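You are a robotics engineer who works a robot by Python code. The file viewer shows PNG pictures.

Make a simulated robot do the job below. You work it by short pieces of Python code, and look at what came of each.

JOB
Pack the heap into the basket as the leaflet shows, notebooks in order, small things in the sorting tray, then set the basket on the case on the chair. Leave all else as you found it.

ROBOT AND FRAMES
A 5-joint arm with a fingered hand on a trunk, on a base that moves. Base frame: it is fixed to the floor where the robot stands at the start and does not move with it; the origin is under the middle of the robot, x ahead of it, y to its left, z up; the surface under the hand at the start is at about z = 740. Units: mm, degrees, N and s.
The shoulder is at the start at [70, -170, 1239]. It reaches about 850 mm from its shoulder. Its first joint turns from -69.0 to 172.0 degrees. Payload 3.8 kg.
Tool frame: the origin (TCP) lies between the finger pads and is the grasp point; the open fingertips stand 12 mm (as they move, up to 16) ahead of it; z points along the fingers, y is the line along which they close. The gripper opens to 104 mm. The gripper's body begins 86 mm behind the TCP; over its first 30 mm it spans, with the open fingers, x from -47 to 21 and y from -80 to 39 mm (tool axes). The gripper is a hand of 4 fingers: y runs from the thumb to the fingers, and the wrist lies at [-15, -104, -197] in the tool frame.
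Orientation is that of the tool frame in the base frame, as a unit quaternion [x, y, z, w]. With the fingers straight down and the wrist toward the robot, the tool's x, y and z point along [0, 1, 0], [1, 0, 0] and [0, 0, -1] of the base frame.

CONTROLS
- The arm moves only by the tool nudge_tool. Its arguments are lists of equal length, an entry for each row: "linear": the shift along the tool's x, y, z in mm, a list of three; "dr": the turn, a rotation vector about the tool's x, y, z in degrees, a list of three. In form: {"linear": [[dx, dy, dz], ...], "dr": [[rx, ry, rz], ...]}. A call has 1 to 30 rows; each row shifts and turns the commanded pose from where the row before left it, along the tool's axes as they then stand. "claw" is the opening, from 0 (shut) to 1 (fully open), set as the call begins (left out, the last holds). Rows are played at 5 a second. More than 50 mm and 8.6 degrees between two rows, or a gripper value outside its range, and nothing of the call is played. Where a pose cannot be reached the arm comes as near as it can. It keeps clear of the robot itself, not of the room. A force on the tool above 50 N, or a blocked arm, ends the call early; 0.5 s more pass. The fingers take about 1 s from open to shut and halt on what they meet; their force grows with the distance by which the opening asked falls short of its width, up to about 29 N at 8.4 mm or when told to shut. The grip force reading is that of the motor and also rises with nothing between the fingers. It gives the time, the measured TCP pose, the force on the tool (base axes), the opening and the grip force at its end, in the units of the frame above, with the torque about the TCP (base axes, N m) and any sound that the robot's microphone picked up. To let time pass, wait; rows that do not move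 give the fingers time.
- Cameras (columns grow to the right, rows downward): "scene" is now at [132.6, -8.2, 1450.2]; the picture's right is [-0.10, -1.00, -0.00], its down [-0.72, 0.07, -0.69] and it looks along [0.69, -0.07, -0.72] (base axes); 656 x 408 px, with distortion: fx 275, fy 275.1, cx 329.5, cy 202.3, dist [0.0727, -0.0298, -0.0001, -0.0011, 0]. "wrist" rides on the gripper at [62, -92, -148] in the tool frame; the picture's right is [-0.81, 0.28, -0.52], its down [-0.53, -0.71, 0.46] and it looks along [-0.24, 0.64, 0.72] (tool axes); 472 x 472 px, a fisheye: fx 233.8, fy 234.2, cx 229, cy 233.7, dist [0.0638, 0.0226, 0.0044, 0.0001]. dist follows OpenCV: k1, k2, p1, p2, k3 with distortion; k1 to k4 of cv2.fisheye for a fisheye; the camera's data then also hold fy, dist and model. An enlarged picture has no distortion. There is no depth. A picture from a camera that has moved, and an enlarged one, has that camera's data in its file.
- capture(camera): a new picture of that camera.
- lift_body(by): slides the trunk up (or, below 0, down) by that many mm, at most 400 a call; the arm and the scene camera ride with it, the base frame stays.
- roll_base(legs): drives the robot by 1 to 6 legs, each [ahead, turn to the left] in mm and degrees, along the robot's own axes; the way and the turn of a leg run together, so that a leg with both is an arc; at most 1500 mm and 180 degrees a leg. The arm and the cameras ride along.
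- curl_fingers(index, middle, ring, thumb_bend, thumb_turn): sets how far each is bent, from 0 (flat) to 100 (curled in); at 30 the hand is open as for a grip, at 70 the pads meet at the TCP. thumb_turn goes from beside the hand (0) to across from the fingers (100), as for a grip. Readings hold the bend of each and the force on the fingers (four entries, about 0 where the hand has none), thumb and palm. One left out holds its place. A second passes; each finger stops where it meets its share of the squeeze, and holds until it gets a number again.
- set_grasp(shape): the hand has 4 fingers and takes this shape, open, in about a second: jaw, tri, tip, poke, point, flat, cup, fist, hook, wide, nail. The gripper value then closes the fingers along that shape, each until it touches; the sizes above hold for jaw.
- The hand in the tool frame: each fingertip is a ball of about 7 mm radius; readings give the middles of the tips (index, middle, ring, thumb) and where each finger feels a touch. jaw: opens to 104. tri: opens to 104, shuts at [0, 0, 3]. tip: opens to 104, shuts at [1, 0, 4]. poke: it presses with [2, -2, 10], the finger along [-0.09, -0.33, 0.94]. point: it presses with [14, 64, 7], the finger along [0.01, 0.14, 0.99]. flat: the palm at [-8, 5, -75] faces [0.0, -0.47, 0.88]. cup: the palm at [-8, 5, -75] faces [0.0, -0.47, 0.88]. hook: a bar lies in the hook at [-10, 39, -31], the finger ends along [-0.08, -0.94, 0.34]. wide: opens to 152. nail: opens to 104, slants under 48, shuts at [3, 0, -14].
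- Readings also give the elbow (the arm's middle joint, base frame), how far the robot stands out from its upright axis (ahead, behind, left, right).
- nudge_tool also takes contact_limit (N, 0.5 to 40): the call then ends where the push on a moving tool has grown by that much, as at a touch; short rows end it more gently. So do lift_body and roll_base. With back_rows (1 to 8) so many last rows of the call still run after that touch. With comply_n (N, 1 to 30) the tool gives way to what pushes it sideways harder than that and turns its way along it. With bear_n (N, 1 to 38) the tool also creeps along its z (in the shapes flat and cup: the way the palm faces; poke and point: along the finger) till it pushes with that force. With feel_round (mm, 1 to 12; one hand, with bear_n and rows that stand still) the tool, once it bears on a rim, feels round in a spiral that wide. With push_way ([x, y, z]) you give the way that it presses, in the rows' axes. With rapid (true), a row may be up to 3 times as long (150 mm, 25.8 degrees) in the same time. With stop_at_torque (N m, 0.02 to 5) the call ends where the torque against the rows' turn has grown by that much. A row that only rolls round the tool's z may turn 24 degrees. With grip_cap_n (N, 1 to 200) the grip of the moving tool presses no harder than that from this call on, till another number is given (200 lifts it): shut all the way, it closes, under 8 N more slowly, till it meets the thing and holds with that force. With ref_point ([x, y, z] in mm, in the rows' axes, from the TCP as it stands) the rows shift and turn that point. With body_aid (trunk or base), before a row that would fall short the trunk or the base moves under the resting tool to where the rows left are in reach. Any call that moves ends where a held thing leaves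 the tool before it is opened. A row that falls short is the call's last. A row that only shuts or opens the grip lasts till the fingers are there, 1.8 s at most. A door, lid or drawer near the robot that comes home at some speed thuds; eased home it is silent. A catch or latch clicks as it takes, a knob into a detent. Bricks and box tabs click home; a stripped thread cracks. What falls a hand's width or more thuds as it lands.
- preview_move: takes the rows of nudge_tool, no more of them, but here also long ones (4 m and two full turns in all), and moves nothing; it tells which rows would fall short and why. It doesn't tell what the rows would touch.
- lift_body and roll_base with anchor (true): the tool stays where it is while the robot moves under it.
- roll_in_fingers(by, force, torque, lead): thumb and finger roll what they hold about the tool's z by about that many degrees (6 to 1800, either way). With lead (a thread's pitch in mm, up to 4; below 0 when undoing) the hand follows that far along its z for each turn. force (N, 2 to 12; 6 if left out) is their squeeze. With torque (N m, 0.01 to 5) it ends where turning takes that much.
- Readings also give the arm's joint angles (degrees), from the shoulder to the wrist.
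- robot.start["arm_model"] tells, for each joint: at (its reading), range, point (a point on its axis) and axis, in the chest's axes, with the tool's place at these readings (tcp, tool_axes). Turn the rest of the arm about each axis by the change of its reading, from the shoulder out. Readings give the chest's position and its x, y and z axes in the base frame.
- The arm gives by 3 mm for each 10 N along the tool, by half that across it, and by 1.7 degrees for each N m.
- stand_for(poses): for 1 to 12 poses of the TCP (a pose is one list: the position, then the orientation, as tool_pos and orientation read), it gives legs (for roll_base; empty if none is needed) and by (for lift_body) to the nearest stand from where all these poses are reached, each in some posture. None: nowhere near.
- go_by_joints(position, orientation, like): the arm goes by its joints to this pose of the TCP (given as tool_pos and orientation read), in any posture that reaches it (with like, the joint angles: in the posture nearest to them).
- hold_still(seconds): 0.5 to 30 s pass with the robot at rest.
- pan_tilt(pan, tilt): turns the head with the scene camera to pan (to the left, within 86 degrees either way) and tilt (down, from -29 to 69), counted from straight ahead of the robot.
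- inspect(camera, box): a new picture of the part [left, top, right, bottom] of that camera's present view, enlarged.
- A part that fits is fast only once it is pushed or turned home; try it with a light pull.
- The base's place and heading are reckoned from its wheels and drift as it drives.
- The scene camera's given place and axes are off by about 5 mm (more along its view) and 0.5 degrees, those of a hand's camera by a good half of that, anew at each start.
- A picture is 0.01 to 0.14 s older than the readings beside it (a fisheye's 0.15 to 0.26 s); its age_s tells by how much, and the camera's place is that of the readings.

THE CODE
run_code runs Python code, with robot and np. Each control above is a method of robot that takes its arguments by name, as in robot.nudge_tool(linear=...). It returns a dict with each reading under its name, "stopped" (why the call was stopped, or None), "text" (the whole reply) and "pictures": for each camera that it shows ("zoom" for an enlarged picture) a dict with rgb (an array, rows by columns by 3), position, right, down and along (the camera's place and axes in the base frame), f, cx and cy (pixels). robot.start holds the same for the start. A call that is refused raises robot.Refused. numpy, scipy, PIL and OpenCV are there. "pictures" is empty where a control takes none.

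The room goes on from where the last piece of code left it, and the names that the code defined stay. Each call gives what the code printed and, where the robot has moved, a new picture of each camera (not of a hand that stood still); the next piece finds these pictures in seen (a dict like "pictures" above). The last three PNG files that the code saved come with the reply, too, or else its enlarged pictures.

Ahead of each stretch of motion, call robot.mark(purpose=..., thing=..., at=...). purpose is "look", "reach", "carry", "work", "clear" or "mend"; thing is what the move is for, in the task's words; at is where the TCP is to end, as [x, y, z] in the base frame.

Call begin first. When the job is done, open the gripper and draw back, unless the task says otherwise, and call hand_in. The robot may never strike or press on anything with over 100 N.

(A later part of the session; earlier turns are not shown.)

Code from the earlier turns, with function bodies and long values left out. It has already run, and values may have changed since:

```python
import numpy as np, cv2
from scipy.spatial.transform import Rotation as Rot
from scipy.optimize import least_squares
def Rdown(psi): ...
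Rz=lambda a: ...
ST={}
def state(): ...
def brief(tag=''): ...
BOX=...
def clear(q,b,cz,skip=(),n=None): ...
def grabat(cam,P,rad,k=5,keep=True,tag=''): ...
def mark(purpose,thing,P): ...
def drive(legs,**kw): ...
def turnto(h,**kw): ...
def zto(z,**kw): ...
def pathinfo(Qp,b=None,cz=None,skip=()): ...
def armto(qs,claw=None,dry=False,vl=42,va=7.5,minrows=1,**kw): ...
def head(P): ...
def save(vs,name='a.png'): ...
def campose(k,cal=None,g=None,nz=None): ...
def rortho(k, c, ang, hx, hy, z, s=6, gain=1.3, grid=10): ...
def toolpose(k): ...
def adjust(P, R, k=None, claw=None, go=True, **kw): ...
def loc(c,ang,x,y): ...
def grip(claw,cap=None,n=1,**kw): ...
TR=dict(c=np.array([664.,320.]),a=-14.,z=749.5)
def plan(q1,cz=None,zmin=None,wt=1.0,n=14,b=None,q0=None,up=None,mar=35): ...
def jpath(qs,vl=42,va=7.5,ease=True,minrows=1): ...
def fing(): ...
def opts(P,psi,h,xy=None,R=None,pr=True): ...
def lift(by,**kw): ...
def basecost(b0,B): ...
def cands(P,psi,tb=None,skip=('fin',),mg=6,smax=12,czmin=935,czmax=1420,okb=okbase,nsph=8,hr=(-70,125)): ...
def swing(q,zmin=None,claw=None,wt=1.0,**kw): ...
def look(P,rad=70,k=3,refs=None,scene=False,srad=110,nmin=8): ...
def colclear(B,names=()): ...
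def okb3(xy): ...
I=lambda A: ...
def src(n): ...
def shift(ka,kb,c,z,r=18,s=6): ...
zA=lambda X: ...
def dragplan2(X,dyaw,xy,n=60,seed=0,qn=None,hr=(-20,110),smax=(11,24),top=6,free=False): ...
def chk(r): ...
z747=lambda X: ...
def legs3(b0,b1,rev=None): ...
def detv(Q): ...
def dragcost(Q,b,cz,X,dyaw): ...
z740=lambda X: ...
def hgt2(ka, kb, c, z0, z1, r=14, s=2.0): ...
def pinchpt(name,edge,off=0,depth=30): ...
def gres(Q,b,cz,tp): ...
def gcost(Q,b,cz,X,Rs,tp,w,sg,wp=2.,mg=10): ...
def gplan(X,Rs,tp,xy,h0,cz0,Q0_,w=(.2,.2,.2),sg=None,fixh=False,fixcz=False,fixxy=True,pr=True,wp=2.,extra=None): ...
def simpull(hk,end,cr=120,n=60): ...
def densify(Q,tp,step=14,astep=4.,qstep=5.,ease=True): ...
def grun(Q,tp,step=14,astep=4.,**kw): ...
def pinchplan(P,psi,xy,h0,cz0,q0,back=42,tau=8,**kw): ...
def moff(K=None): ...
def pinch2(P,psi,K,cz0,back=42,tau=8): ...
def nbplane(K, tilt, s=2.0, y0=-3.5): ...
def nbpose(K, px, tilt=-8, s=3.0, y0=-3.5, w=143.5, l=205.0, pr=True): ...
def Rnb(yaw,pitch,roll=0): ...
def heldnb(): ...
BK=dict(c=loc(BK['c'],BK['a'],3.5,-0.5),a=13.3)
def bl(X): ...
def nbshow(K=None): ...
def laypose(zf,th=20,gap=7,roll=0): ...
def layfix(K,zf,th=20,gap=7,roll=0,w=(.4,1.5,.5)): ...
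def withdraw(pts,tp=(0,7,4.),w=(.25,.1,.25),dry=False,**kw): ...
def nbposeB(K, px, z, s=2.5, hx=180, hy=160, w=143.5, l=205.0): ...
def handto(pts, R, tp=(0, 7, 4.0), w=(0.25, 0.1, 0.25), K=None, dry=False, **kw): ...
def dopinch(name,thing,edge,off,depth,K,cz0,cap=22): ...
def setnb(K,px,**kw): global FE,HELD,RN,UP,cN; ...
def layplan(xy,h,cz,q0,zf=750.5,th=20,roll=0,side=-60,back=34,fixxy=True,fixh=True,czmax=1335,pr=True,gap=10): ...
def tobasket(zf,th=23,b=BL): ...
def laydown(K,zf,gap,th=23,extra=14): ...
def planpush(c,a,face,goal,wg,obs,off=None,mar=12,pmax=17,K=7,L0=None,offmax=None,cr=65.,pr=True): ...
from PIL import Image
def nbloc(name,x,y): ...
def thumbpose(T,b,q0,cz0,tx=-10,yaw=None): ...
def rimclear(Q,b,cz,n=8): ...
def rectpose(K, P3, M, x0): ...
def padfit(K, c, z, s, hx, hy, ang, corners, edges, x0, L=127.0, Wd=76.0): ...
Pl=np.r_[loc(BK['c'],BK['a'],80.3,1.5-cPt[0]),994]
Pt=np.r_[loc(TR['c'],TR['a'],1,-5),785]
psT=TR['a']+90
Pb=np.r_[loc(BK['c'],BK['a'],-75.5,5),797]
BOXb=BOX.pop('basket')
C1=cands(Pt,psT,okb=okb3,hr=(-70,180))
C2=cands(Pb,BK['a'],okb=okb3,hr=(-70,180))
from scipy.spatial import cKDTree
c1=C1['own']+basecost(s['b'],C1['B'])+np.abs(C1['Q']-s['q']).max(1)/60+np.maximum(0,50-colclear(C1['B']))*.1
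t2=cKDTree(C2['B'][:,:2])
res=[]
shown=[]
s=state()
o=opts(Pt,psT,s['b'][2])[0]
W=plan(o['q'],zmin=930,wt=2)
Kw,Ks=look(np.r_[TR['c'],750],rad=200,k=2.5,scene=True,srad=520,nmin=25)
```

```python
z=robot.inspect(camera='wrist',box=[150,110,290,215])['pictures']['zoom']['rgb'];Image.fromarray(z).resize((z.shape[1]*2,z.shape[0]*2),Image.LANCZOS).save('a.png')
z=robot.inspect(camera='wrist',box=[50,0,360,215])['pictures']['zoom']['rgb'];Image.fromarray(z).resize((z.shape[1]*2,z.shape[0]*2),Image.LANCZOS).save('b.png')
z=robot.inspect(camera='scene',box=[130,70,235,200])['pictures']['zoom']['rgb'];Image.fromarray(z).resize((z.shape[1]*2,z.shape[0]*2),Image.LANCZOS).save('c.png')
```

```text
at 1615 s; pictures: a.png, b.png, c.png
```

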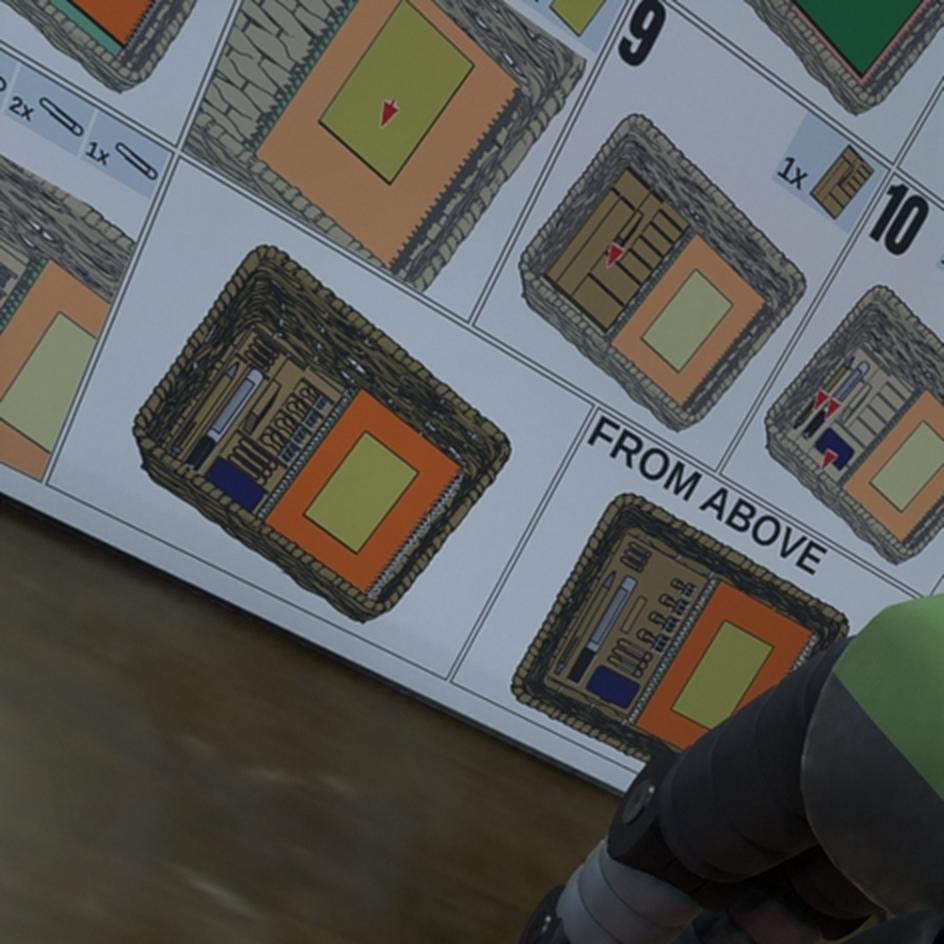

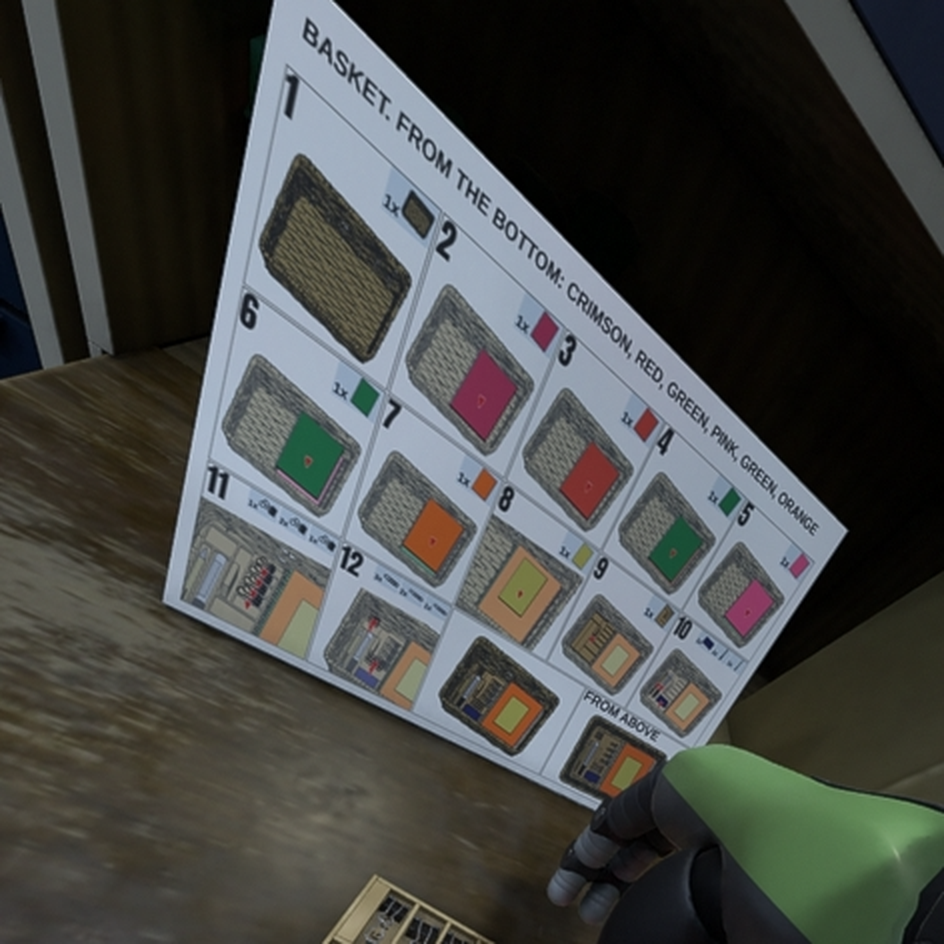

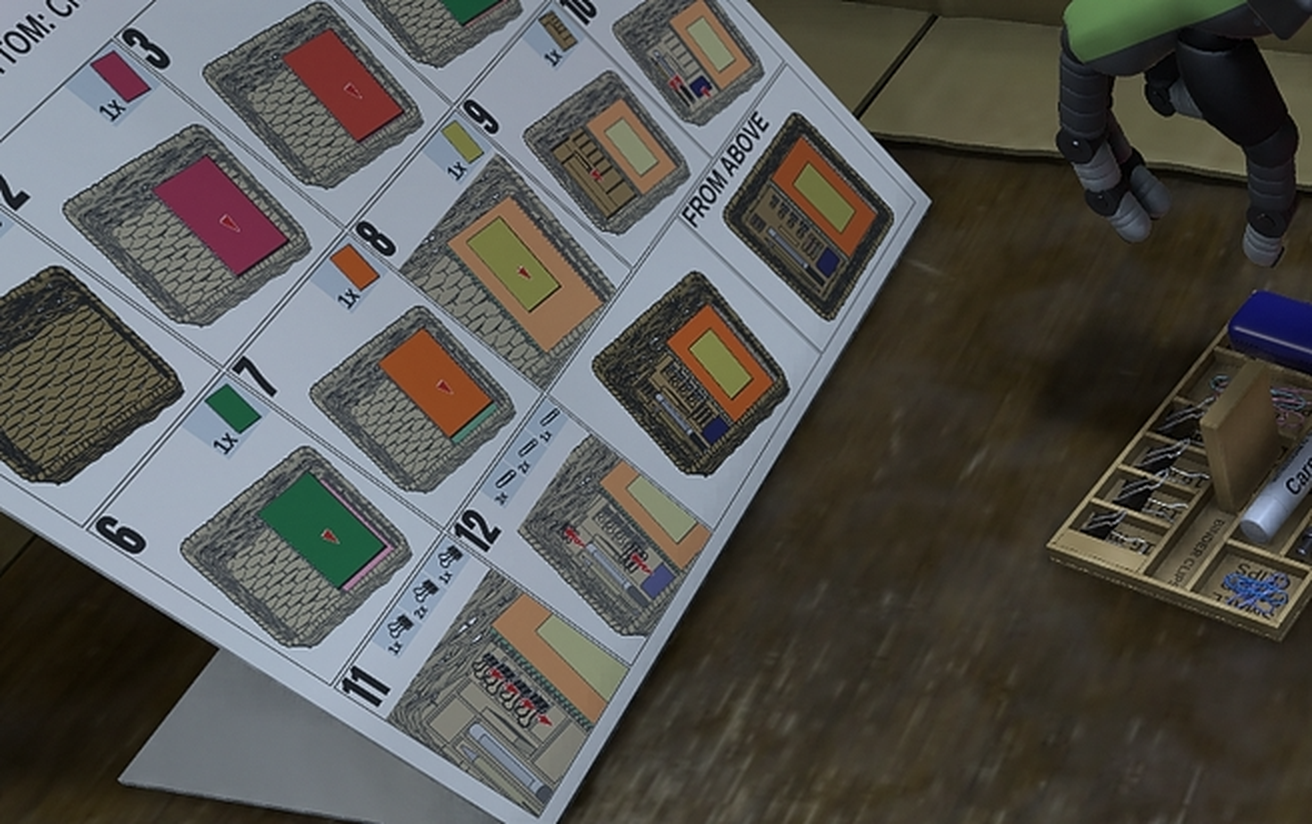

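```python
Pt=np.r_[loc(TR['c'],TR['a'],-4,-7),783]
adjust(np.r_[Pt[:2],881],Rdown(psT),k=Kw)
chk(zto(815));chk(lift(783-state()['p'][2],contact_limit=3));brief()
Kw=look(np.r_[TR['c'],750],rad=130,k=2.5);pt,Rt=toolpose(Kw);print(np.round([Rz(-TR['a'])@(pt+Rt@t-np.r_[TR['c'],0]) for t in ST['r']['fingertips']],1))
F0=robot.hold_still(seconds=.5)['force'];print(F0)
```

```text
adjust [-3.7 -4.5  0. ] rot [ 0.   0.  -0.3] dq [-0.2 -0.9  1.4 -1.6 -0.6] dz -8.5 e 0.00
rows 2 z 873..882 tilt max 0 clear (82, 'fin', 12)
 stop: None p [656.  314.3 783.2] yaw 76.1 z [0.1 0. ] b [-9.8 -0.7 68.2] cz 1068.5 q [-50.3 122.1  78.5  17.1 115.8] F [0.2, 0.9, 0.3] w 41.4 gf 0.0 
look [225, 173, 198] G [-9.8, 1.48, 2.23] nz [-0.9 -0.9  0.8] tool [655.6 312.2 783.9] 76.2
[[-13.2  20.4 780.1]
 [  4.   20.3 780. ]
 [ 20.5 -14.7 839.4]
 [ -4.7 -35.4 781. ]]
[-0.4, 0.4, 0.4]
at 1620 s; pictures: scene, wrist, 4482_zoom.png, 4483_zoom.png, 4484_zoom.png
```

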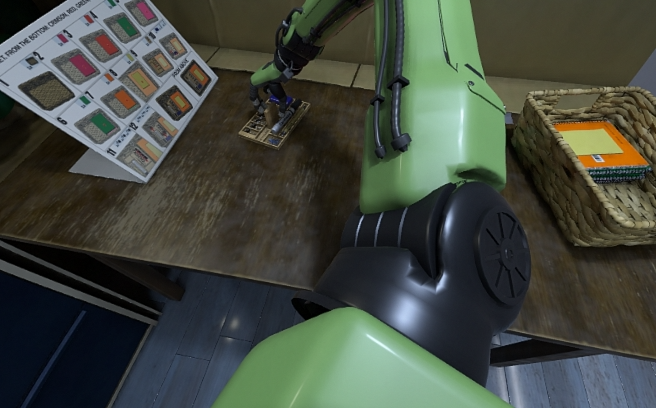

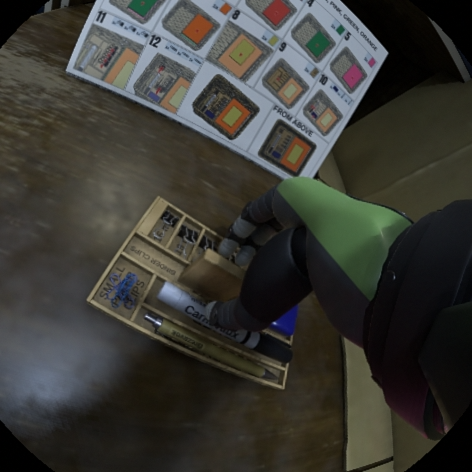

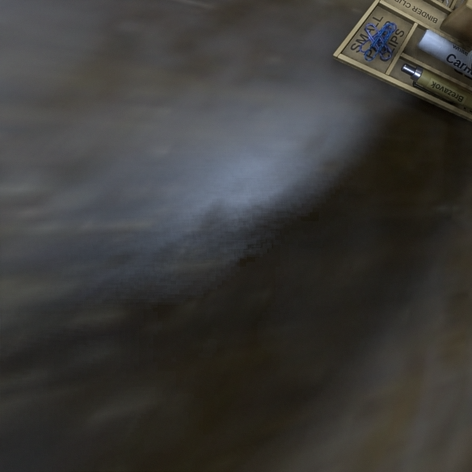

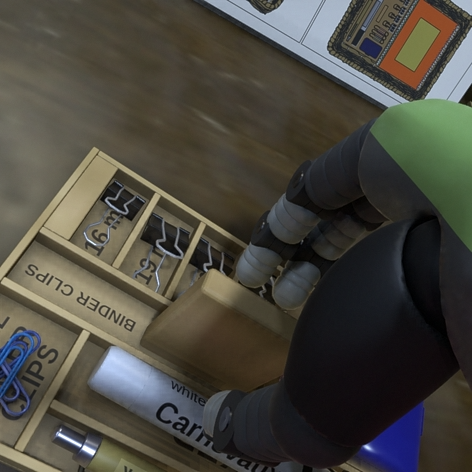

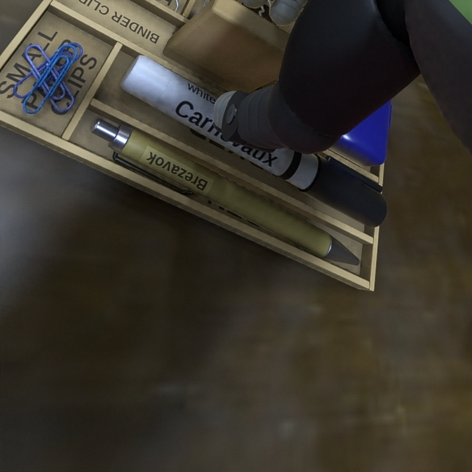

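```python
grip(0,cap=6,n=4);fing();grip(0,cap=26,n=2);brief();fing()
mark('carry','sorting tray',Pb)
chk(lift(25));brief();fing()
s=state();Kw=look(s['p']-[0,0,33],rad=130,k=2.5);pt,Rt=toolpose(Kw)
save([rortho(Kw,TR['c'],TR['a'],115,90,749.5+pt[2]-783.9,s=4,grid=10)],'a.png');print(pt)
```

```text
ff [3.1, 3.0, 0.0, 0.0, 5.9, 0.1] touch [[7.6, 2.7, 4.1], [-8.7, 2.8, 3.6], None, [0.4, -7.3, 3.0]] tips [8.0, 7.3, 3.8] [0.6, -13.1, 2.3]
 stop: None p [655.6 313.4 783. ] yaw 76.1 z [0.1 0. ] b [-10.3  -1.2  68.1] cz 1068.5 q [-50.3 122.1  78.5  17.  115.7] F [0.8, 0.1, 0.4] w 1.8 gf 25.8 
  ff [13.4, 12.8, 0.1, 0.0, 26.6, 0.0] touch [[13.5, 1.6, 3.1], [-10.5, 3.6, 3.6], None, [0.8, -7.6, 2.8]] tips [13.8, 5.4, 3.0] [0.0, -12.2, 2.8]
 stop: None p [656.5 312.6 807. ] yaw 76.3 z [0. 0.] b [-8.8  0.5 68.1] cz 1093.0 q [-50.2 122.   78.5  17.1 115.7] F [-0.1, 0.4, -1.0] w 4.0 gf 26.1 
  ff [15.5, 7.3, 0.0, 0.1, 22.7, 0.0] touch [[4.4, 5.5, 5.1], [-8.8, 0.9, 2.6], None, [1.9, -6.3, 3.3]] tips [2.1, 9.8, 3.7] [4.1, -10.3, 1.9]
look [272, 193, 224] G [-9.86, 1.5, 2.24] nz [-0.2  0.1  1.6] tool [654.8 311.6 807.9] 76.2
[654.8 311.6 807.9]
at 1624 s; pictures: scene, wrist, a.png
```

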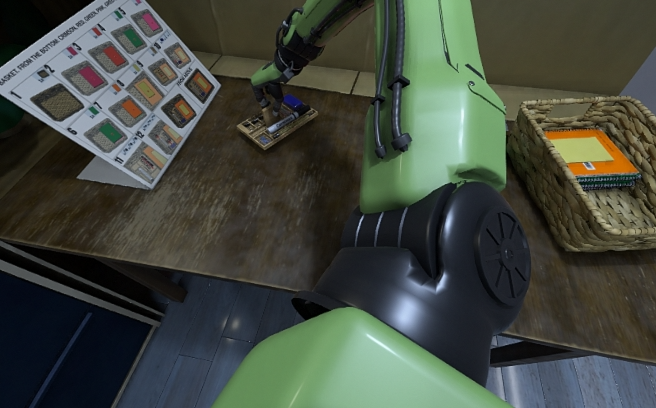

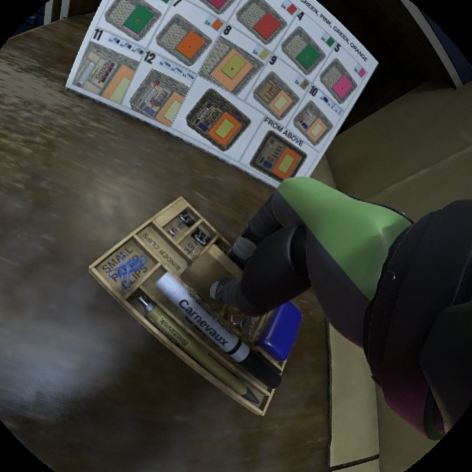

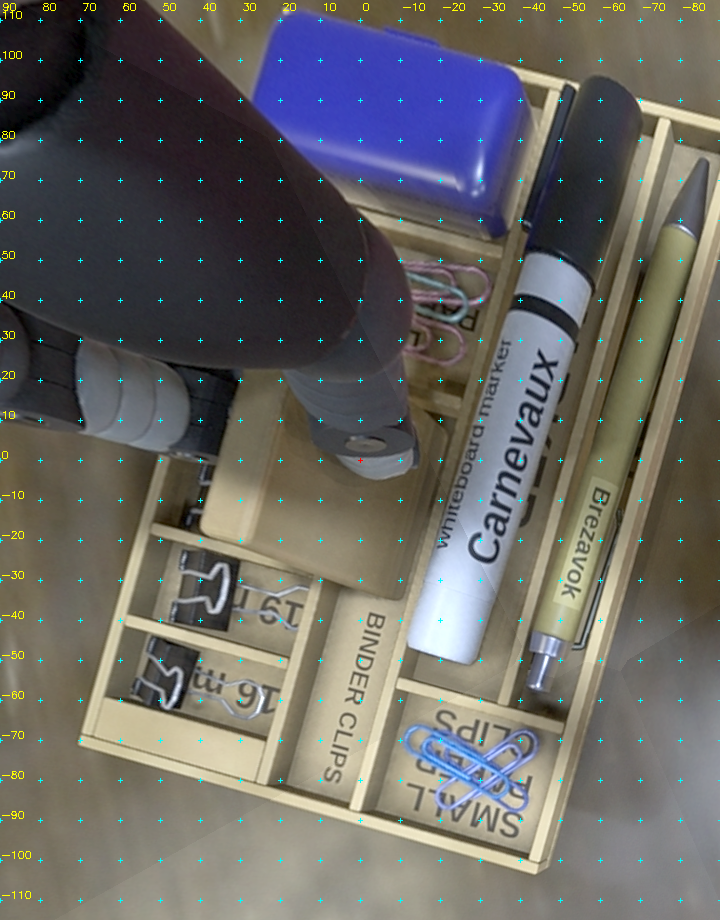

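```python
mark('mend','sorting tray',Pt)
lift(-27,contact_limit=2.5);brief();fing()
for cap in (18,12,8): grip(0,cap=cap,n=2);fing()
brief()
s=state();Kw=look(s['p']-[0,0,33],rad=130,k=3);pt,Rt=toolpose(Kw)
save([rortho(Kw,TR['c'],TR['a'],115,90,749.5,s=4,grid=10)],'a.png');print(pt,ST['r']['fingertips'])
```

```text
stop: the force on the tool changed by as much as was asked; the commanded pose is now the measured one p [656.  312.6 782. ] yaw 76.3 z [-0.1  0.1] b [-8.5 -0.1 68.1] cz 1066.2 q [-50.1 122.   78.4  17.4 115.6] F [-0.5, -0.4, 0.6] w 2.7 gf 26.6 
  ff [10.9, 13.3, 0.1, 0.0, 24.3, 0.1] touch [[5.7, 1.7, 3.7], [-11.0, 3.7, 3.7], None, [-4.4, -6.8, 2.3]] tips [6.8, 5.8, 3.4] [-4.8, -12.1, 2.3]
  ff [9.6, 10.1, 0.0, 0.1, 19.2, 0.1] touch [[7.5, 2.7, 4.0], [-5.5, 3.1, 2.4], None, [-0.3, -7.2, 2.8]] tips [8.3, 6.5, 4.2] [0.9, -12.2, 3.1]
  ff [6.0, 6.3, 0.0, 0.0, 12.3, 0.0] touch [[9.6, 2.5, 3.4], [-8.9, 1.7, 4.3], None, [0.7, -6.6, 2.8]] tips [8.6, 7.6, 4.2] [1.2, -11.2, 3.5]
  ff [4.0, 4.7, 0.0, 0.0, 8.7, 0.0] touch [[9.7, 2.2, 3.9], [-9.5, 1.3, 3.9], None, [2.3, -6.9, 4.0]] tips [10.0, 7.4, 4.6] [1.9, -11.8, 2.5]
 stop: None p [656.1 312.8 782. ] yaw 76.3 z [0. 0.] b [-8.5 -0.1 68.1] cz 1066.2 q [-50.1 122.1  78.3  17.5 115.6] F [0.0, -1.0, -0.1] w 4.7 gf 8.3 
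Traceback (most recent call last):
  File "code535", line 5, in <module>
    s=state();Kw=look(s['p']-[0,0,33],rad=130,k=3);pt,Rt=toolpose(Kw)
                 ~~~~^^^^^^^^^^^^^^^^^^^^^^^^^^^^^
  File "code196", line 2, in look
    Kw=grabat('wrist',P,rad,k,tag='w');new=[Kw]
  File "code15", line 31, in grabat
    c=mk(cam,[cap(cam)],False);P=np.array(P,float)
              ~~~^^^^^
TypeError: 'int' object is not callable
at 1630 s; pictures: scene, wrist
```

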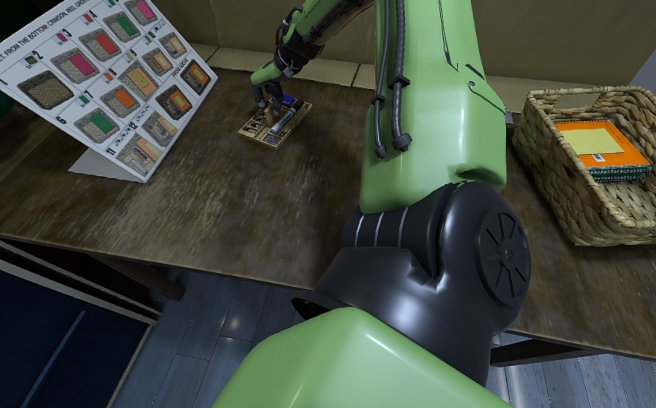

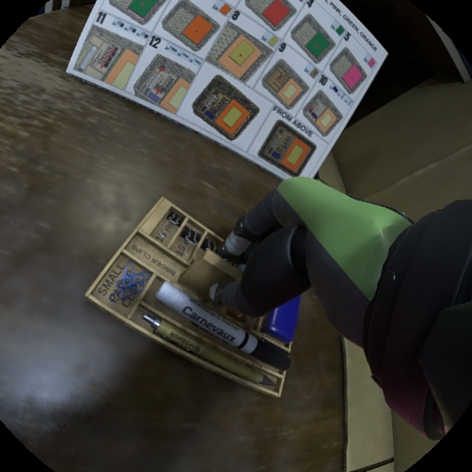

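```python
import linecache
def cap(cam='scene'): return robot.capture(camera=cam)['pictures'][cam]
s=state();Kw=look(s['p']-[0,0,33],rad=130,k=4);pt,Rt=toolpose(Kw)
Ks=grabat('scene',np.r_[TR['c'],750],130,6,tag='s')
save([rortho(Kw,TR['c'],TR['a'],115,90,749.5,s=4,grid=10),rortho(Ks,TR['c'],TR['a'],115,90,749.5,s=4,grid=0)],'a.png');print(pt,ST['r']['fingertips'])
```

```text
look [195, 167, 172] G [-9.82, 1.67, 2.22] nz [0.4 0.  0.5] tool [656.2 312.4 783.5] 76.3
[656.2 312.4 783.5] [[10.0, 7.4, 4.6], [-8.7, 7.2, 3.8], [-25.3, -4.3, -65.2], [1.9, -11.8, 2.5]]
at 1630 s; pictures: a.png
```

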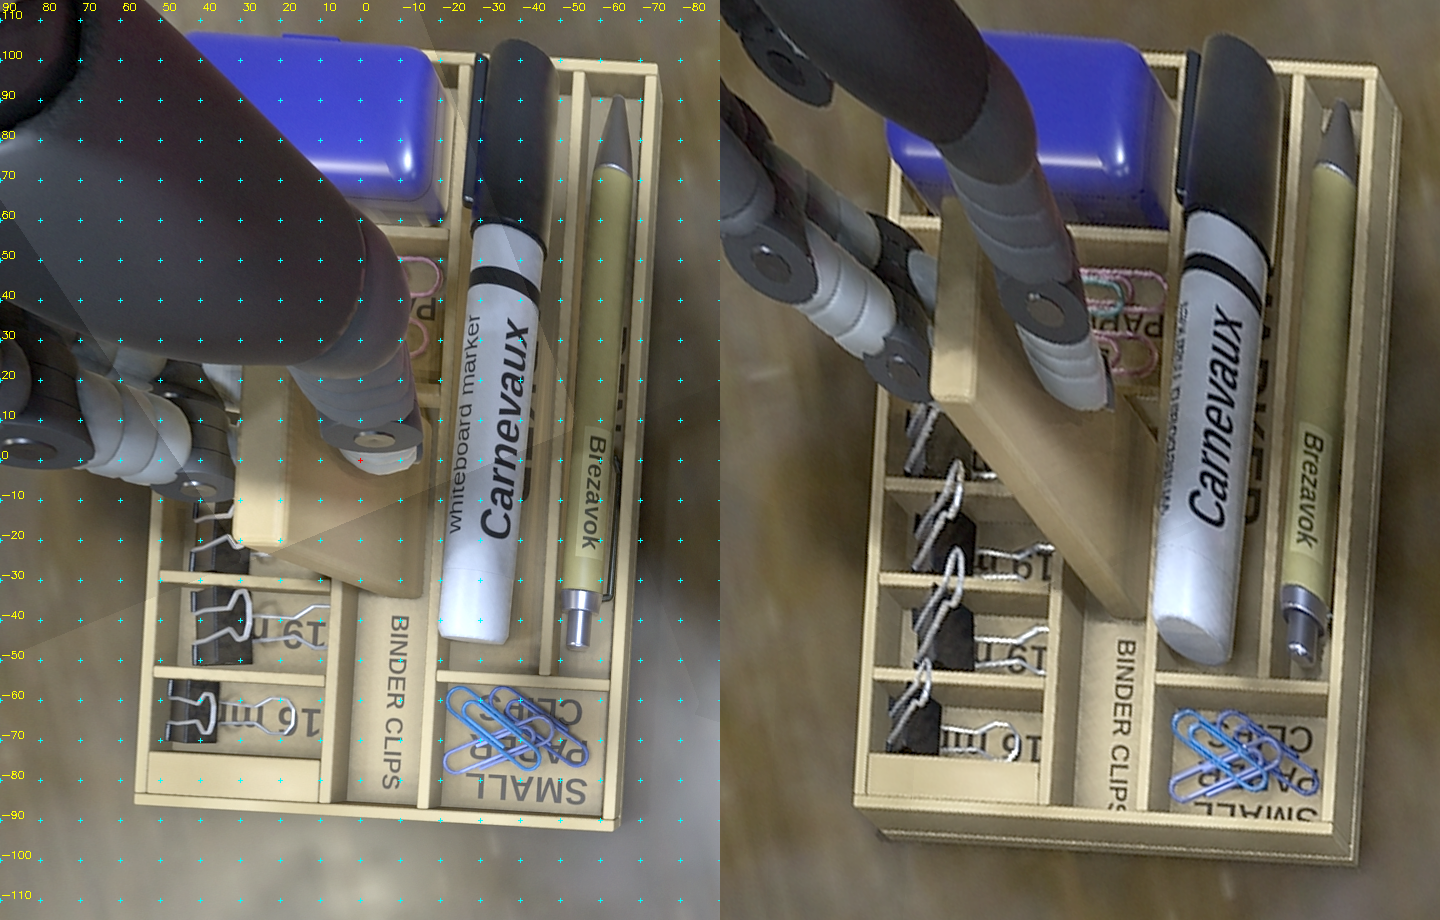

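```python
grip(0,cap=10,n=1)
mark('carry','sorting tray',Pb)
chk(lift(30,contact_limit=30));brief();fing()
s=state();Kw=look(s['p']-[0,0,33],rad=130,k=3);pt,Rt=toolpose(Kw);zT=749.5+pt[2]-783.5
save([rortho(Kw,TR['c'],TR['a'],115,90,zT,s=4,grid=10)],'a.png');print(pt,ST['r']['fingertips'])
```

```text
stop: None p [654.9 314.1 811.6] yaw 76.2 z [0. 0.] b [-9.   0.2 68.1] cz 1095.6 q [-50.2 122.   78.5  17.2 115.7] F [0.3, 0.4, -1.7] w 5.4 gf 9.8 
  ff [5.4, 4.5, 0.0, 0.0, 9.7, 0.0] touch [[9.1, 3.9, 4.6], [-8.7, 1.2, 4.2], None, [1.0, -6.8, 2.8]] tips [8.7, 9.7, 3.6] [0.9, -12.0, 2.9]
look [293, 216, 243] G [-9.93, 1.54, 2.23] nz [-0.7 -0.   1. ] tool [655.6 312.2 811.9] 76.2
[655.6 312.2 811.9] [[8.7, 9.7, 3.6], [-8.7, 7.2, 3.8], [-25.3, -4.3, -65.2], [0.9, -12.0, 2.9]]
at 1632 s; pictures: scene, wrist, a.png
```

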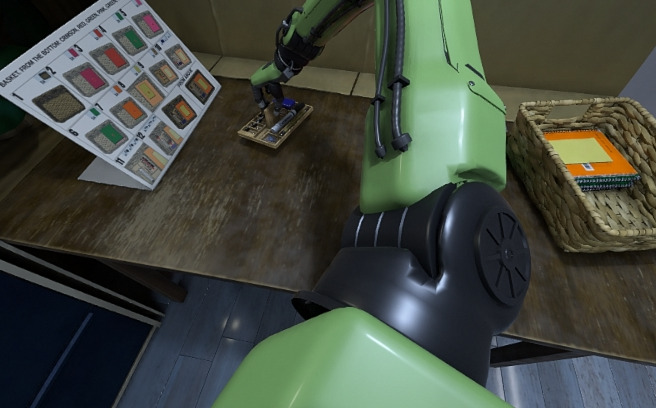

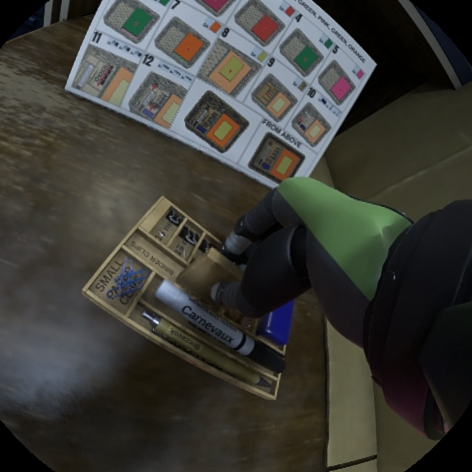

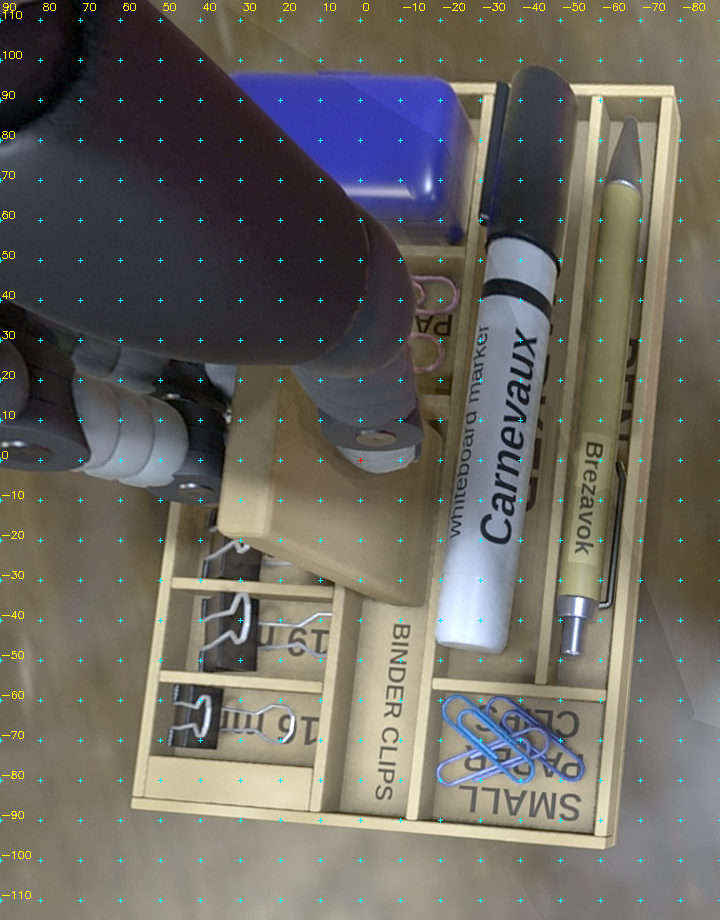

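```python
def trayfit(K,c,ang,z,s,hx,hy,corners,edges=(),x0=None,L=192.,Wd=119.5):
    # tray frame: x along its length (box end +), y toward the binder clips; corners {(sx,sy):px}; edges [(axis,sign,px)]
    pc=campose(K)[0];ray=lambda p:(lambda P:(P-pc)/np.linalg.norm(P-pc))(np.r_[loc(c,ang,hx-p[1]/s,hy-p[0]/s),z]);pt,Rt=toolpose(K)
    R0=Rt@np.c_[[-1,0,0],[0,1,0],[0,0,-1]];c0=pt+R0@[10,0,-34]
    def f(x):
        R=R0@Rot.from_rotvec(x[3:]/100).as_matrix();C=c0+x[:3];o=[]
        for (sx,sy),p in corners.items():
            X=C+R@[sx*L/2,sy*Wd/2,0]-pc;o+=list((X/np.linalg.norm(X)-ray(p))*200)
        for ax,sg,p in edges:
            A=C+R[:,ax]*sg*(L if ax==0 else Wd)/2-pc;n=np.cross(A,R[:,1-ax]);o.append(n@ray(p)/np.linalg.norm(n)*200)
        g=R.T@(pt+Rt@[0,-2,3.5]-C);o+=list((g-[-10,-1,30.5])*.3)
        return np.array(o)
    r=least_squares(f,np.zeros(6));R=R0@Rot.from_rotvec(r.x[3:]/100).as_matrix();C=c0+r.x[:3]
    print('res %.2f'%np.sqrt(2*r.cost),'c',np.round(C,1),'rot in hand',np.round(np.degrees(r.x[3:]/100),1),'corner z',np.round([(C+R@[a*L/2,b*Wd/2,0])[2] for a,b in((1,1),(1,-1),(-1,-1),(-1,1))],1),'grip',np.round(R.T@(pt-C),1))
    return Rt.T@(C-pt),Rt.T@R
cT,RT=trayfit(Kw,TR['c'],TR['a'],zT,4,115,90,{(-1,1):(131,808),(-1,-1):(612,849),(1,-1):(679,86)},[(1,1,(168,510)),(0,1,(460,82))])
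print(cT)
```

```text
res 0.88 c [663.2 305.2 778.2] rot in hand [-2.5  3.3 -4.2] corner z [769.8 775.4 786.5 781. ] grip [-11.3   2.8  33.3]
[-9.1 -5.  33.7]
at 1632 s; pictures: none, as the robot has not moved
```

```python
def trayshow(K=None):
    s=state();pt,Rt=(s['p'],s['R']) if K is None else toolpose(K)
    X=np.array([pt+Rt@(cT+RT@[a*96,b*59.75,-10]) for a,b in((-1,1),(1,1),(1,-1),(-1,-1))]);print('tray bottom FL FR NR NL',np.round(bl(X),1).tolist(),'tcp',np.round(bl(pt),1))
def trayplan(xy,h,q0,cz,K=None,fixh=True,xc=-76.,yc=0.,w=(.5,.5,2.)):
    Xt=np.r_[loc(BK['c'],BK['a'],xc,yc),761.];Rg=Rz(BK['a']-90)@RT.T
    if K is not None: dp,dR=moff(K);Xt=Xt-dp;Rg=dR.T@Rg
    return gplan([Xt],[Rg],cT,np.array(xy,float),h,cz,q0,w=w,fixh=fixh)
s=state();g=trayplan(s['b'][:2],4,s['q'],1130,fixh=False);print(rimclear(g['Q'],g['b'],g['cz']))
HELD=[list(cT+RT@[a*90,b*54,-4])+[10] for a in(-1,0,1) for b in(-1,1)]
chk(zto(975));fing()
print([clear(s['q'],np.r_[s['b'][:2],h],state()['cz']) for h in range(68,0,-11)])
chk(turnto(g['b'][2],contact_limit=15));fing();brief();trayshow()
head([520,-250,740])
s=state();Kw,Ks=look(s['p']-[0,0,60],rad=200,k=2.5,scene=True,srad=520,nmin=25);pt,Rt=toolpose(Kw);zT=pt[2]-33.7
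save([rortho(Kw,pt[:2],BK['a']-90,115,90,zT,s=4,grid=10)],'a.png')
save([rortho(Kw,BK['c'],BK['a'],200,160,866,s=2,grid=20),rortho(Ks,BK['c'],BK['a'],200,160,866,s=2,grid=20)],'b.png')
```

```text
c0.0 b [-9.1  0.   3.7] cz1143 q0 [-49. 109.  88.   8.  96.] q1 [-49. 109.  88.   8.  96.] err 0.0 rot0 [-0.  0. -0.] rot1 [-0.  0. -0.] max [0. 0. 0.] det -24..-24 s5/10
[321. 315. 235. 148.  64.  22.  27.  38.]
  ff [4.9, 4.5, 0.1, 0.0, 9.4, 0.0] touch [[9.1, 3.2, 4.8], [-8.8, 2.7, 5.1], None, [-0.3, -6.9, 2.9]] tips [9.0, 7.6, 4.4] [0.9, -12.0, 2.9]
[(183, 'fin', 12), (205, 'fin', 12), (201, 'wall', 12), (177, 'basket', 11), (109, 'basket', 11), (108, 'basket', 11), (108, 'basket', 11)]
  ff [4.8, 4.7, 0.0, 0.0, 9.6, 0.0] touch [[8.0, 2.9, 4.1], [-9.3, 2.7, 3.7], None, [0.4, -6.6, 3.0]] tips [8.0, 7.2, 4.2] [0.4, -11.6, 3.2]
 stop: None p [ 545.9 -481.5  974.6] yaw 10.2 z [0. 0.] b [-9.6 -0.5  2.1] cz 1260.8 q [-50.2 122.   78.3  17.4 115.7] F [0.5, 0.3, -2.0] w 4.6 gf 10.1 
tray bottom FL FR NR NL [[36.0, 62.6, 933.6], [11.4, -127.5, 922.8], [-107.0, -112.5, 928.3], [-82.4, 77.7, 939.0]] tcp [-29.7 -16.7 974.6]
look [57, 436, 68, 196, 0, 119] G [-10.06, 1.2, 2.94] nz [-0.3 -0.1  0.6] tool [ 551.8 -474.8  976.7] 11.0
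at 1646 s; pictures: scene, wrist, a.png, b.png
```

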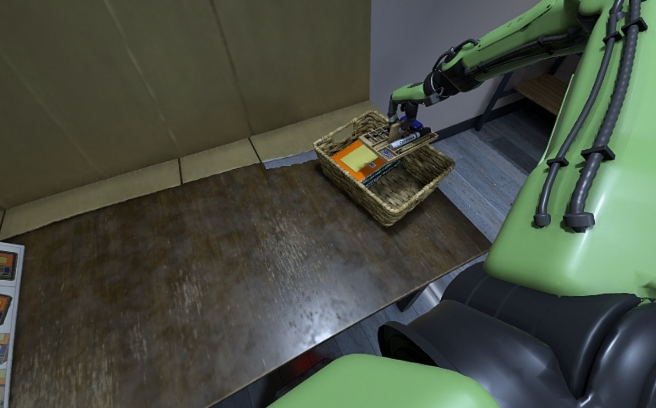

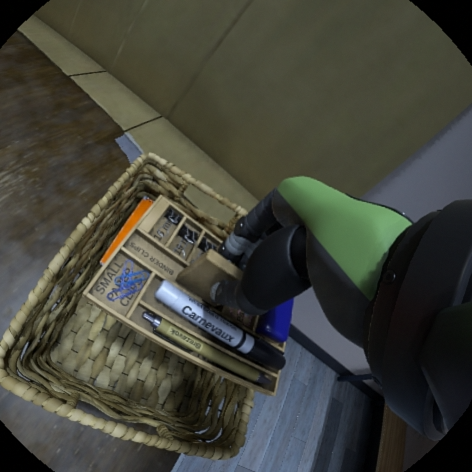

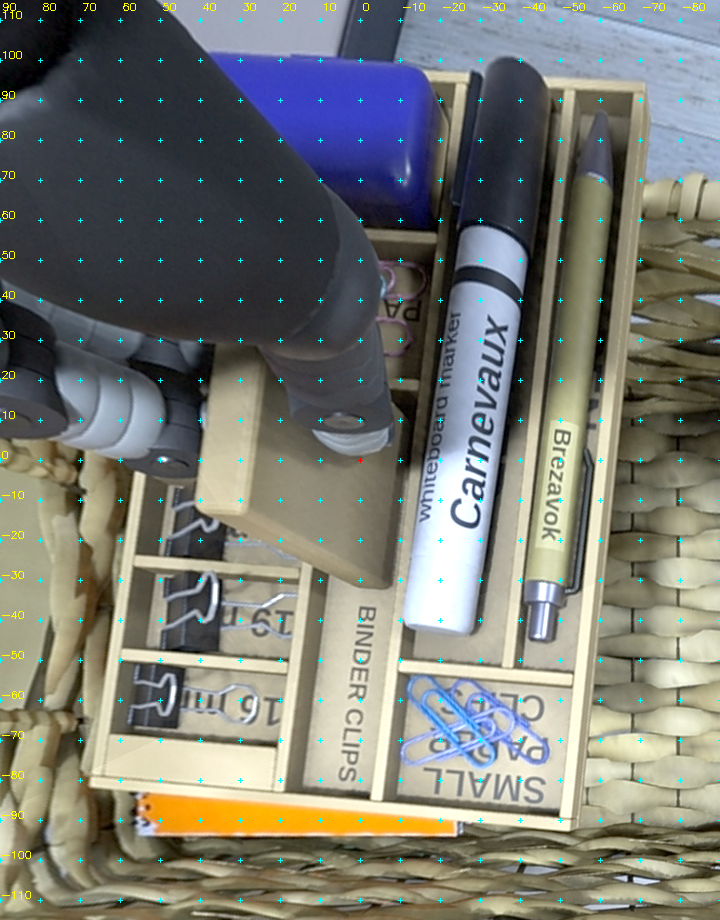

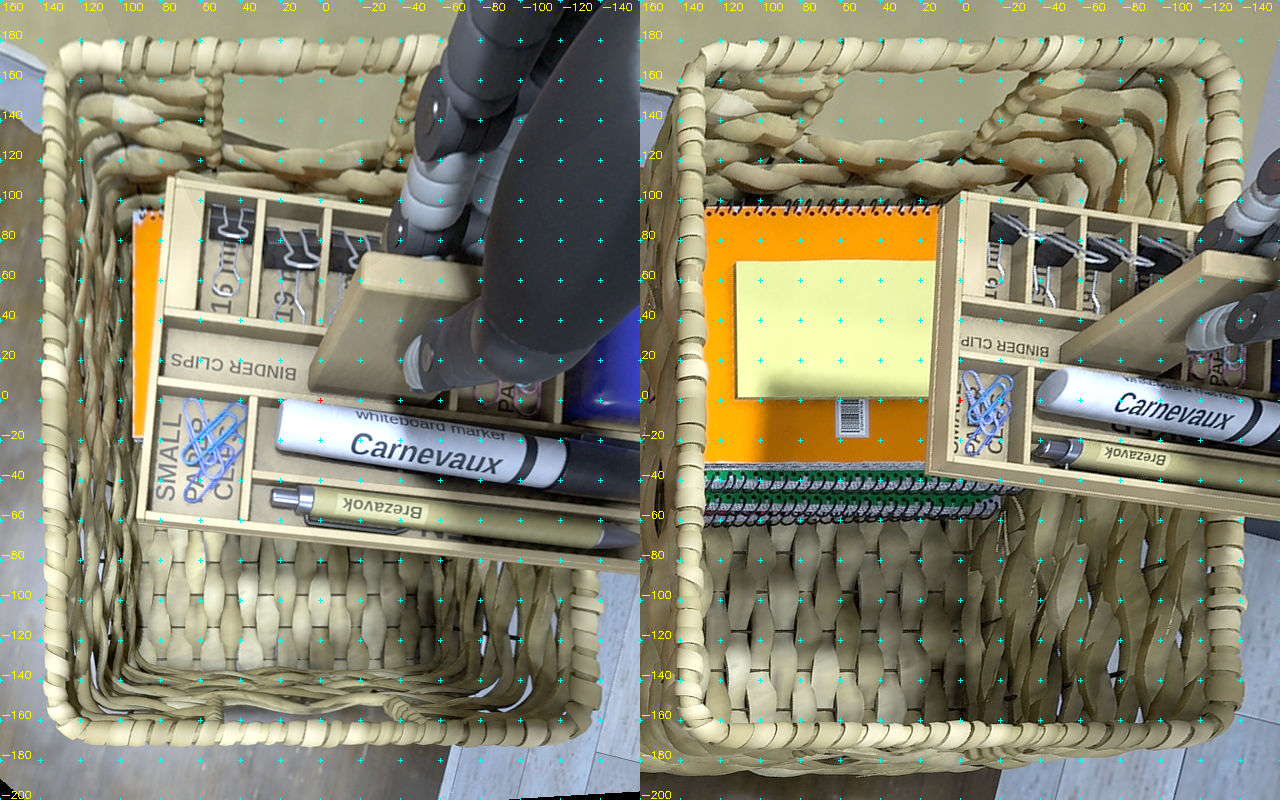

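```python
cT,RT=trayfit(Kw,pt[:2],BK['a']-90,zT,4,115,90,{(-1,1):(89,786),(-1,-1):(575,829),(1,-1):(645,82)},[(1,1,(133,480)),(0,1,(440,71))])
s=state();g=trayplan(s['b'][:2],s['b'][2],s['q'],1143,K=Kw);print(rimclear(g['Q'],g['b'],g['cz']))
Wq,Rq=gres(g['Q'],g['b'],s['cz'],cT);print('z at end',Wq[0,2])
chk(armto(g['Q'][0],vl=12,va=2));fing();brief()
s=state();Kw=look(s['p']-[0,0,120],rad=200,k=2.5);pt,Rt=toolpose(Kw);zT=pt[2]-33.7;trayshow(Kw)
save([rortho(Kw,pt[:2],BK['a']-90,115,90,zT,s=4,grid=10)],'a.png')
save([rortho(Kw,BK['c'],BK['a'],200,160,866,s=2,grid=20),rortho(Kw,BK['c'],BK['a'],200,160,751,s=2,grid=20)],'b.png')
```

```text
res 0.64 c [ 550.7 -484.4  942. ] rot in hand [-1.3  3.8 -2.4] corner z [934.1 937.  949.8 947. ] grip [-11.6   1.7  34.1]
c0.0 b [-9.5 -0.7  2.8] cz1142 q0 [-50. 112.  90.   5. 100.] q1 [-50. 112.  90.   5. 100.] err 0.0 rot0 [ 0. -0.  0.] rot1 [ 0. -0.  0.] max [0. 0. 0.] det -23..-23 s5/10
[323. 319. 239. 151.  67.  24.  31.  40.]
z at end 880.5107111074283
rows 9 z 915..977 tilt max 4 clear (47, 'basket', 11)
  ff [5.1, 4.4, 0.0, 0.0, 9.5, 0.1] touch [[8.9, 2.6, 3.2], [-9.1, 2.6, 4.0], None, [0.6, -6.9, 3.1]] tips [9.5, 7.5, 3.5] [1.0, -11.7, 2.7]
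 stop: None p [ 496.9 -464.1  913.2] yaw 15.6 z [ 2.3 -3.2] b [-9.8 -1.   2.8] cz 1261.0 q [-49.9 111.8  89.7   5.6  99.7] F [-0.2, 0.3, -2.1] w 2.8 gf 9.4 
look [43, 78, 0] G [-10.34, 0.3, 2.96] nz [-0.4 -1.   2.6] tool [ 496.9 -464.1  915.9] 15.6
tray bottom FL FR NR NL [[-15.2, 95.9, 872.2], [-15.6, -96.1, 871.4], [-135.1, -95.9, 871.3], [-134.7, 96.1, 872.1]] tcp [-73.4  11.4 915.9]
at 1648 s; pictures: scene, wrist, a.png, b.png
```

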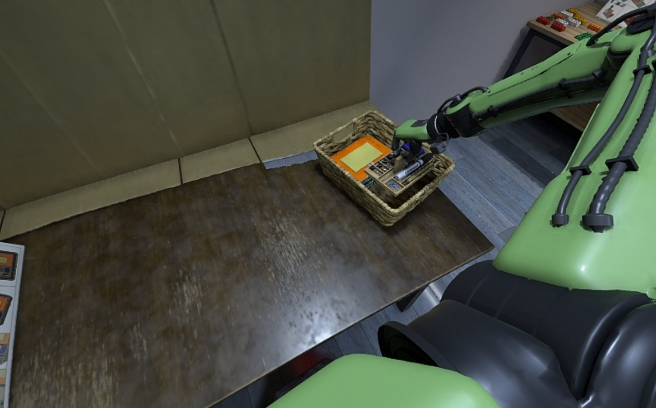

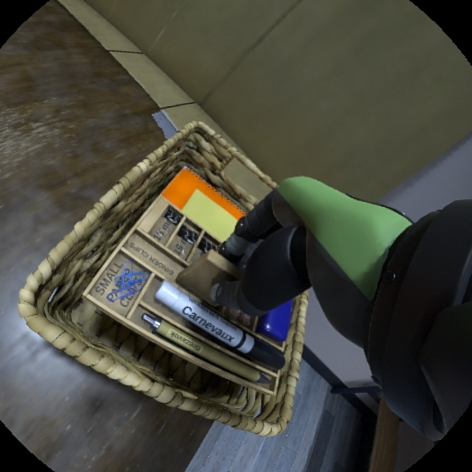

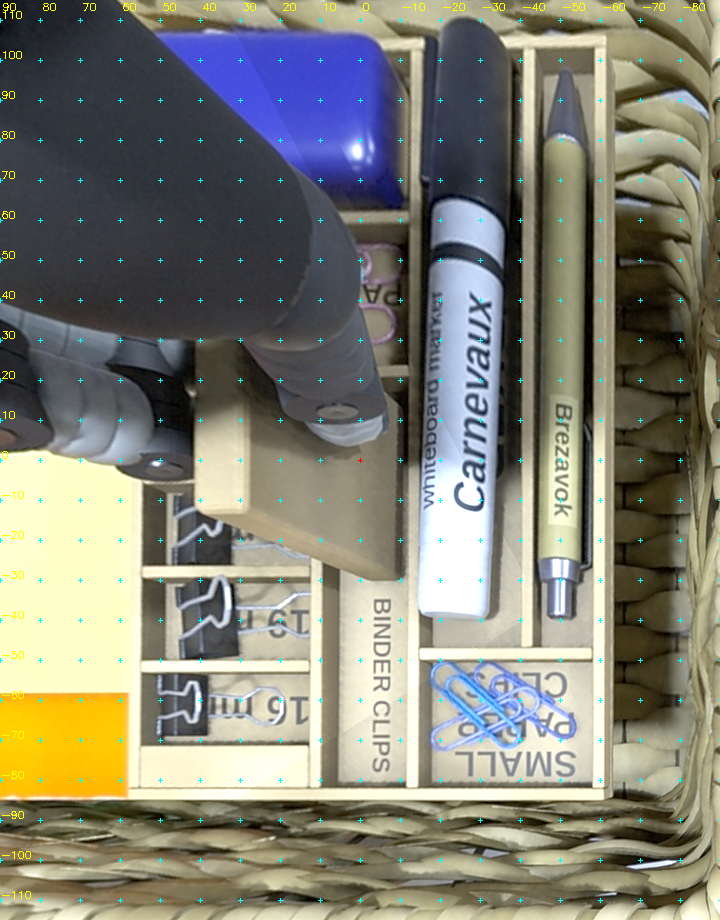

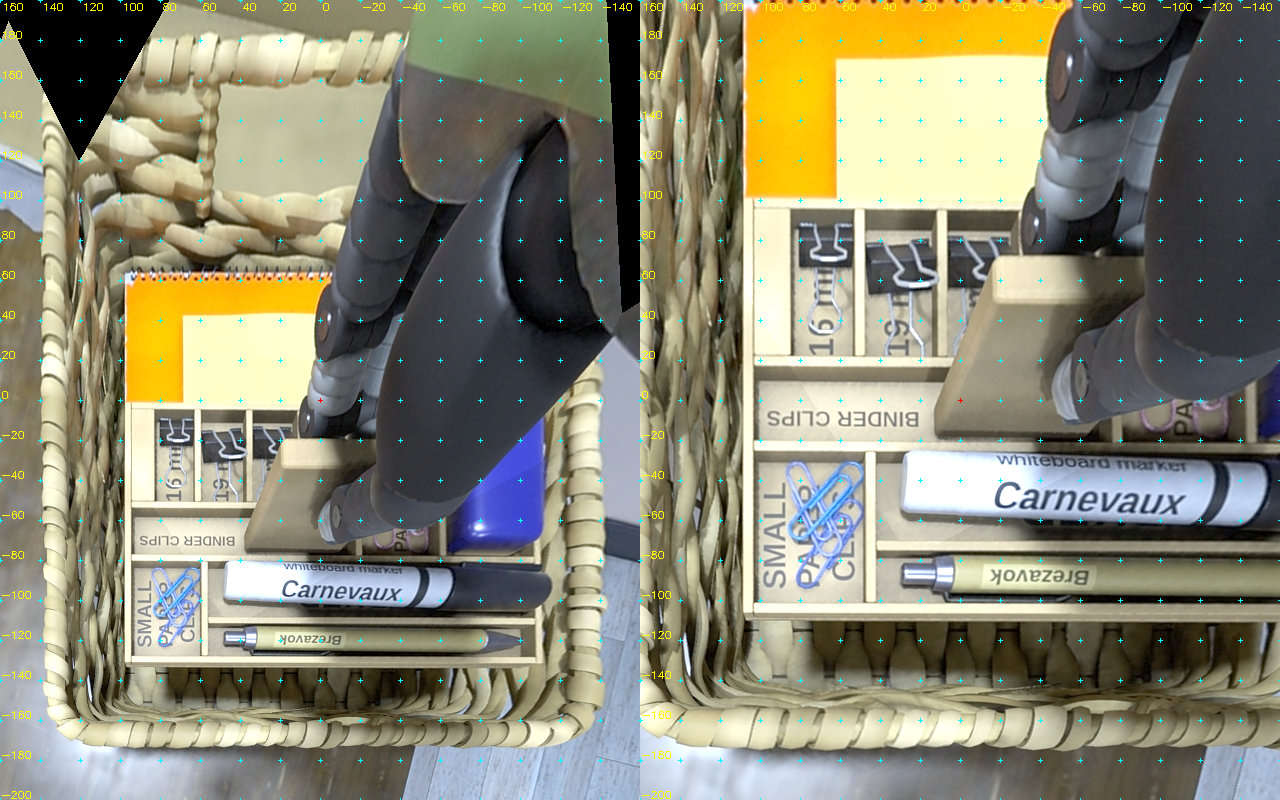

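```python
chk(lift(-55));r=lift(-72,contact_limit=3);brief();fing()
s=state();Kw=look(s['p']-[0,0,33],rad=150,k=2.5);pt,Rt=toolpose(Kw);trayshow(Kw)
save([rortho(Kw,BK['c'],BK['a'],170,140,pt[2]-33.7,s=2.5,grid=20)],'b.png')
```

```text
stop: the force on the tool changed by as much as was asked; the commanded pose is now the measured one p [ 497.6 -465.   792.6] yaw 15.6 z [ 2.2 -3.3] b [-9.8 -1.8  2.8] cz 1139.1 q [-49.9 111.9  89.6   5.7  99.8] F [-0.4, 1.0, -1.5] w 3.2 gf 10.6 
  ff [5.3, 5.3, 0.1, 0.0, 10.5, 0.0] touch [[9.4, 3.0, 4.4], [-9.0, 3.1, 4.2], None, [-0.3, -7.1, 3.1]] tips [9.5, 7.5, 3.5] [-0.1, -11.6, 2.7]
look [0, 25, 0] G [-10.27, 0.58, 2.95] nz [0.1 0.4 0.6] tool [ 496.7 -464.9  794. ] 15.5
tray bottom FL FR NR NL [[-15.4, 95.1, 750.4], [-16.1, -96.9, 749.5], [-135.6, -96.4, 749.4], [-134.9, 95.6, 750.3]] tcp [-73.8  10.8 794. ]
at 1654 s; pictures: scene, wrist, b.png
```

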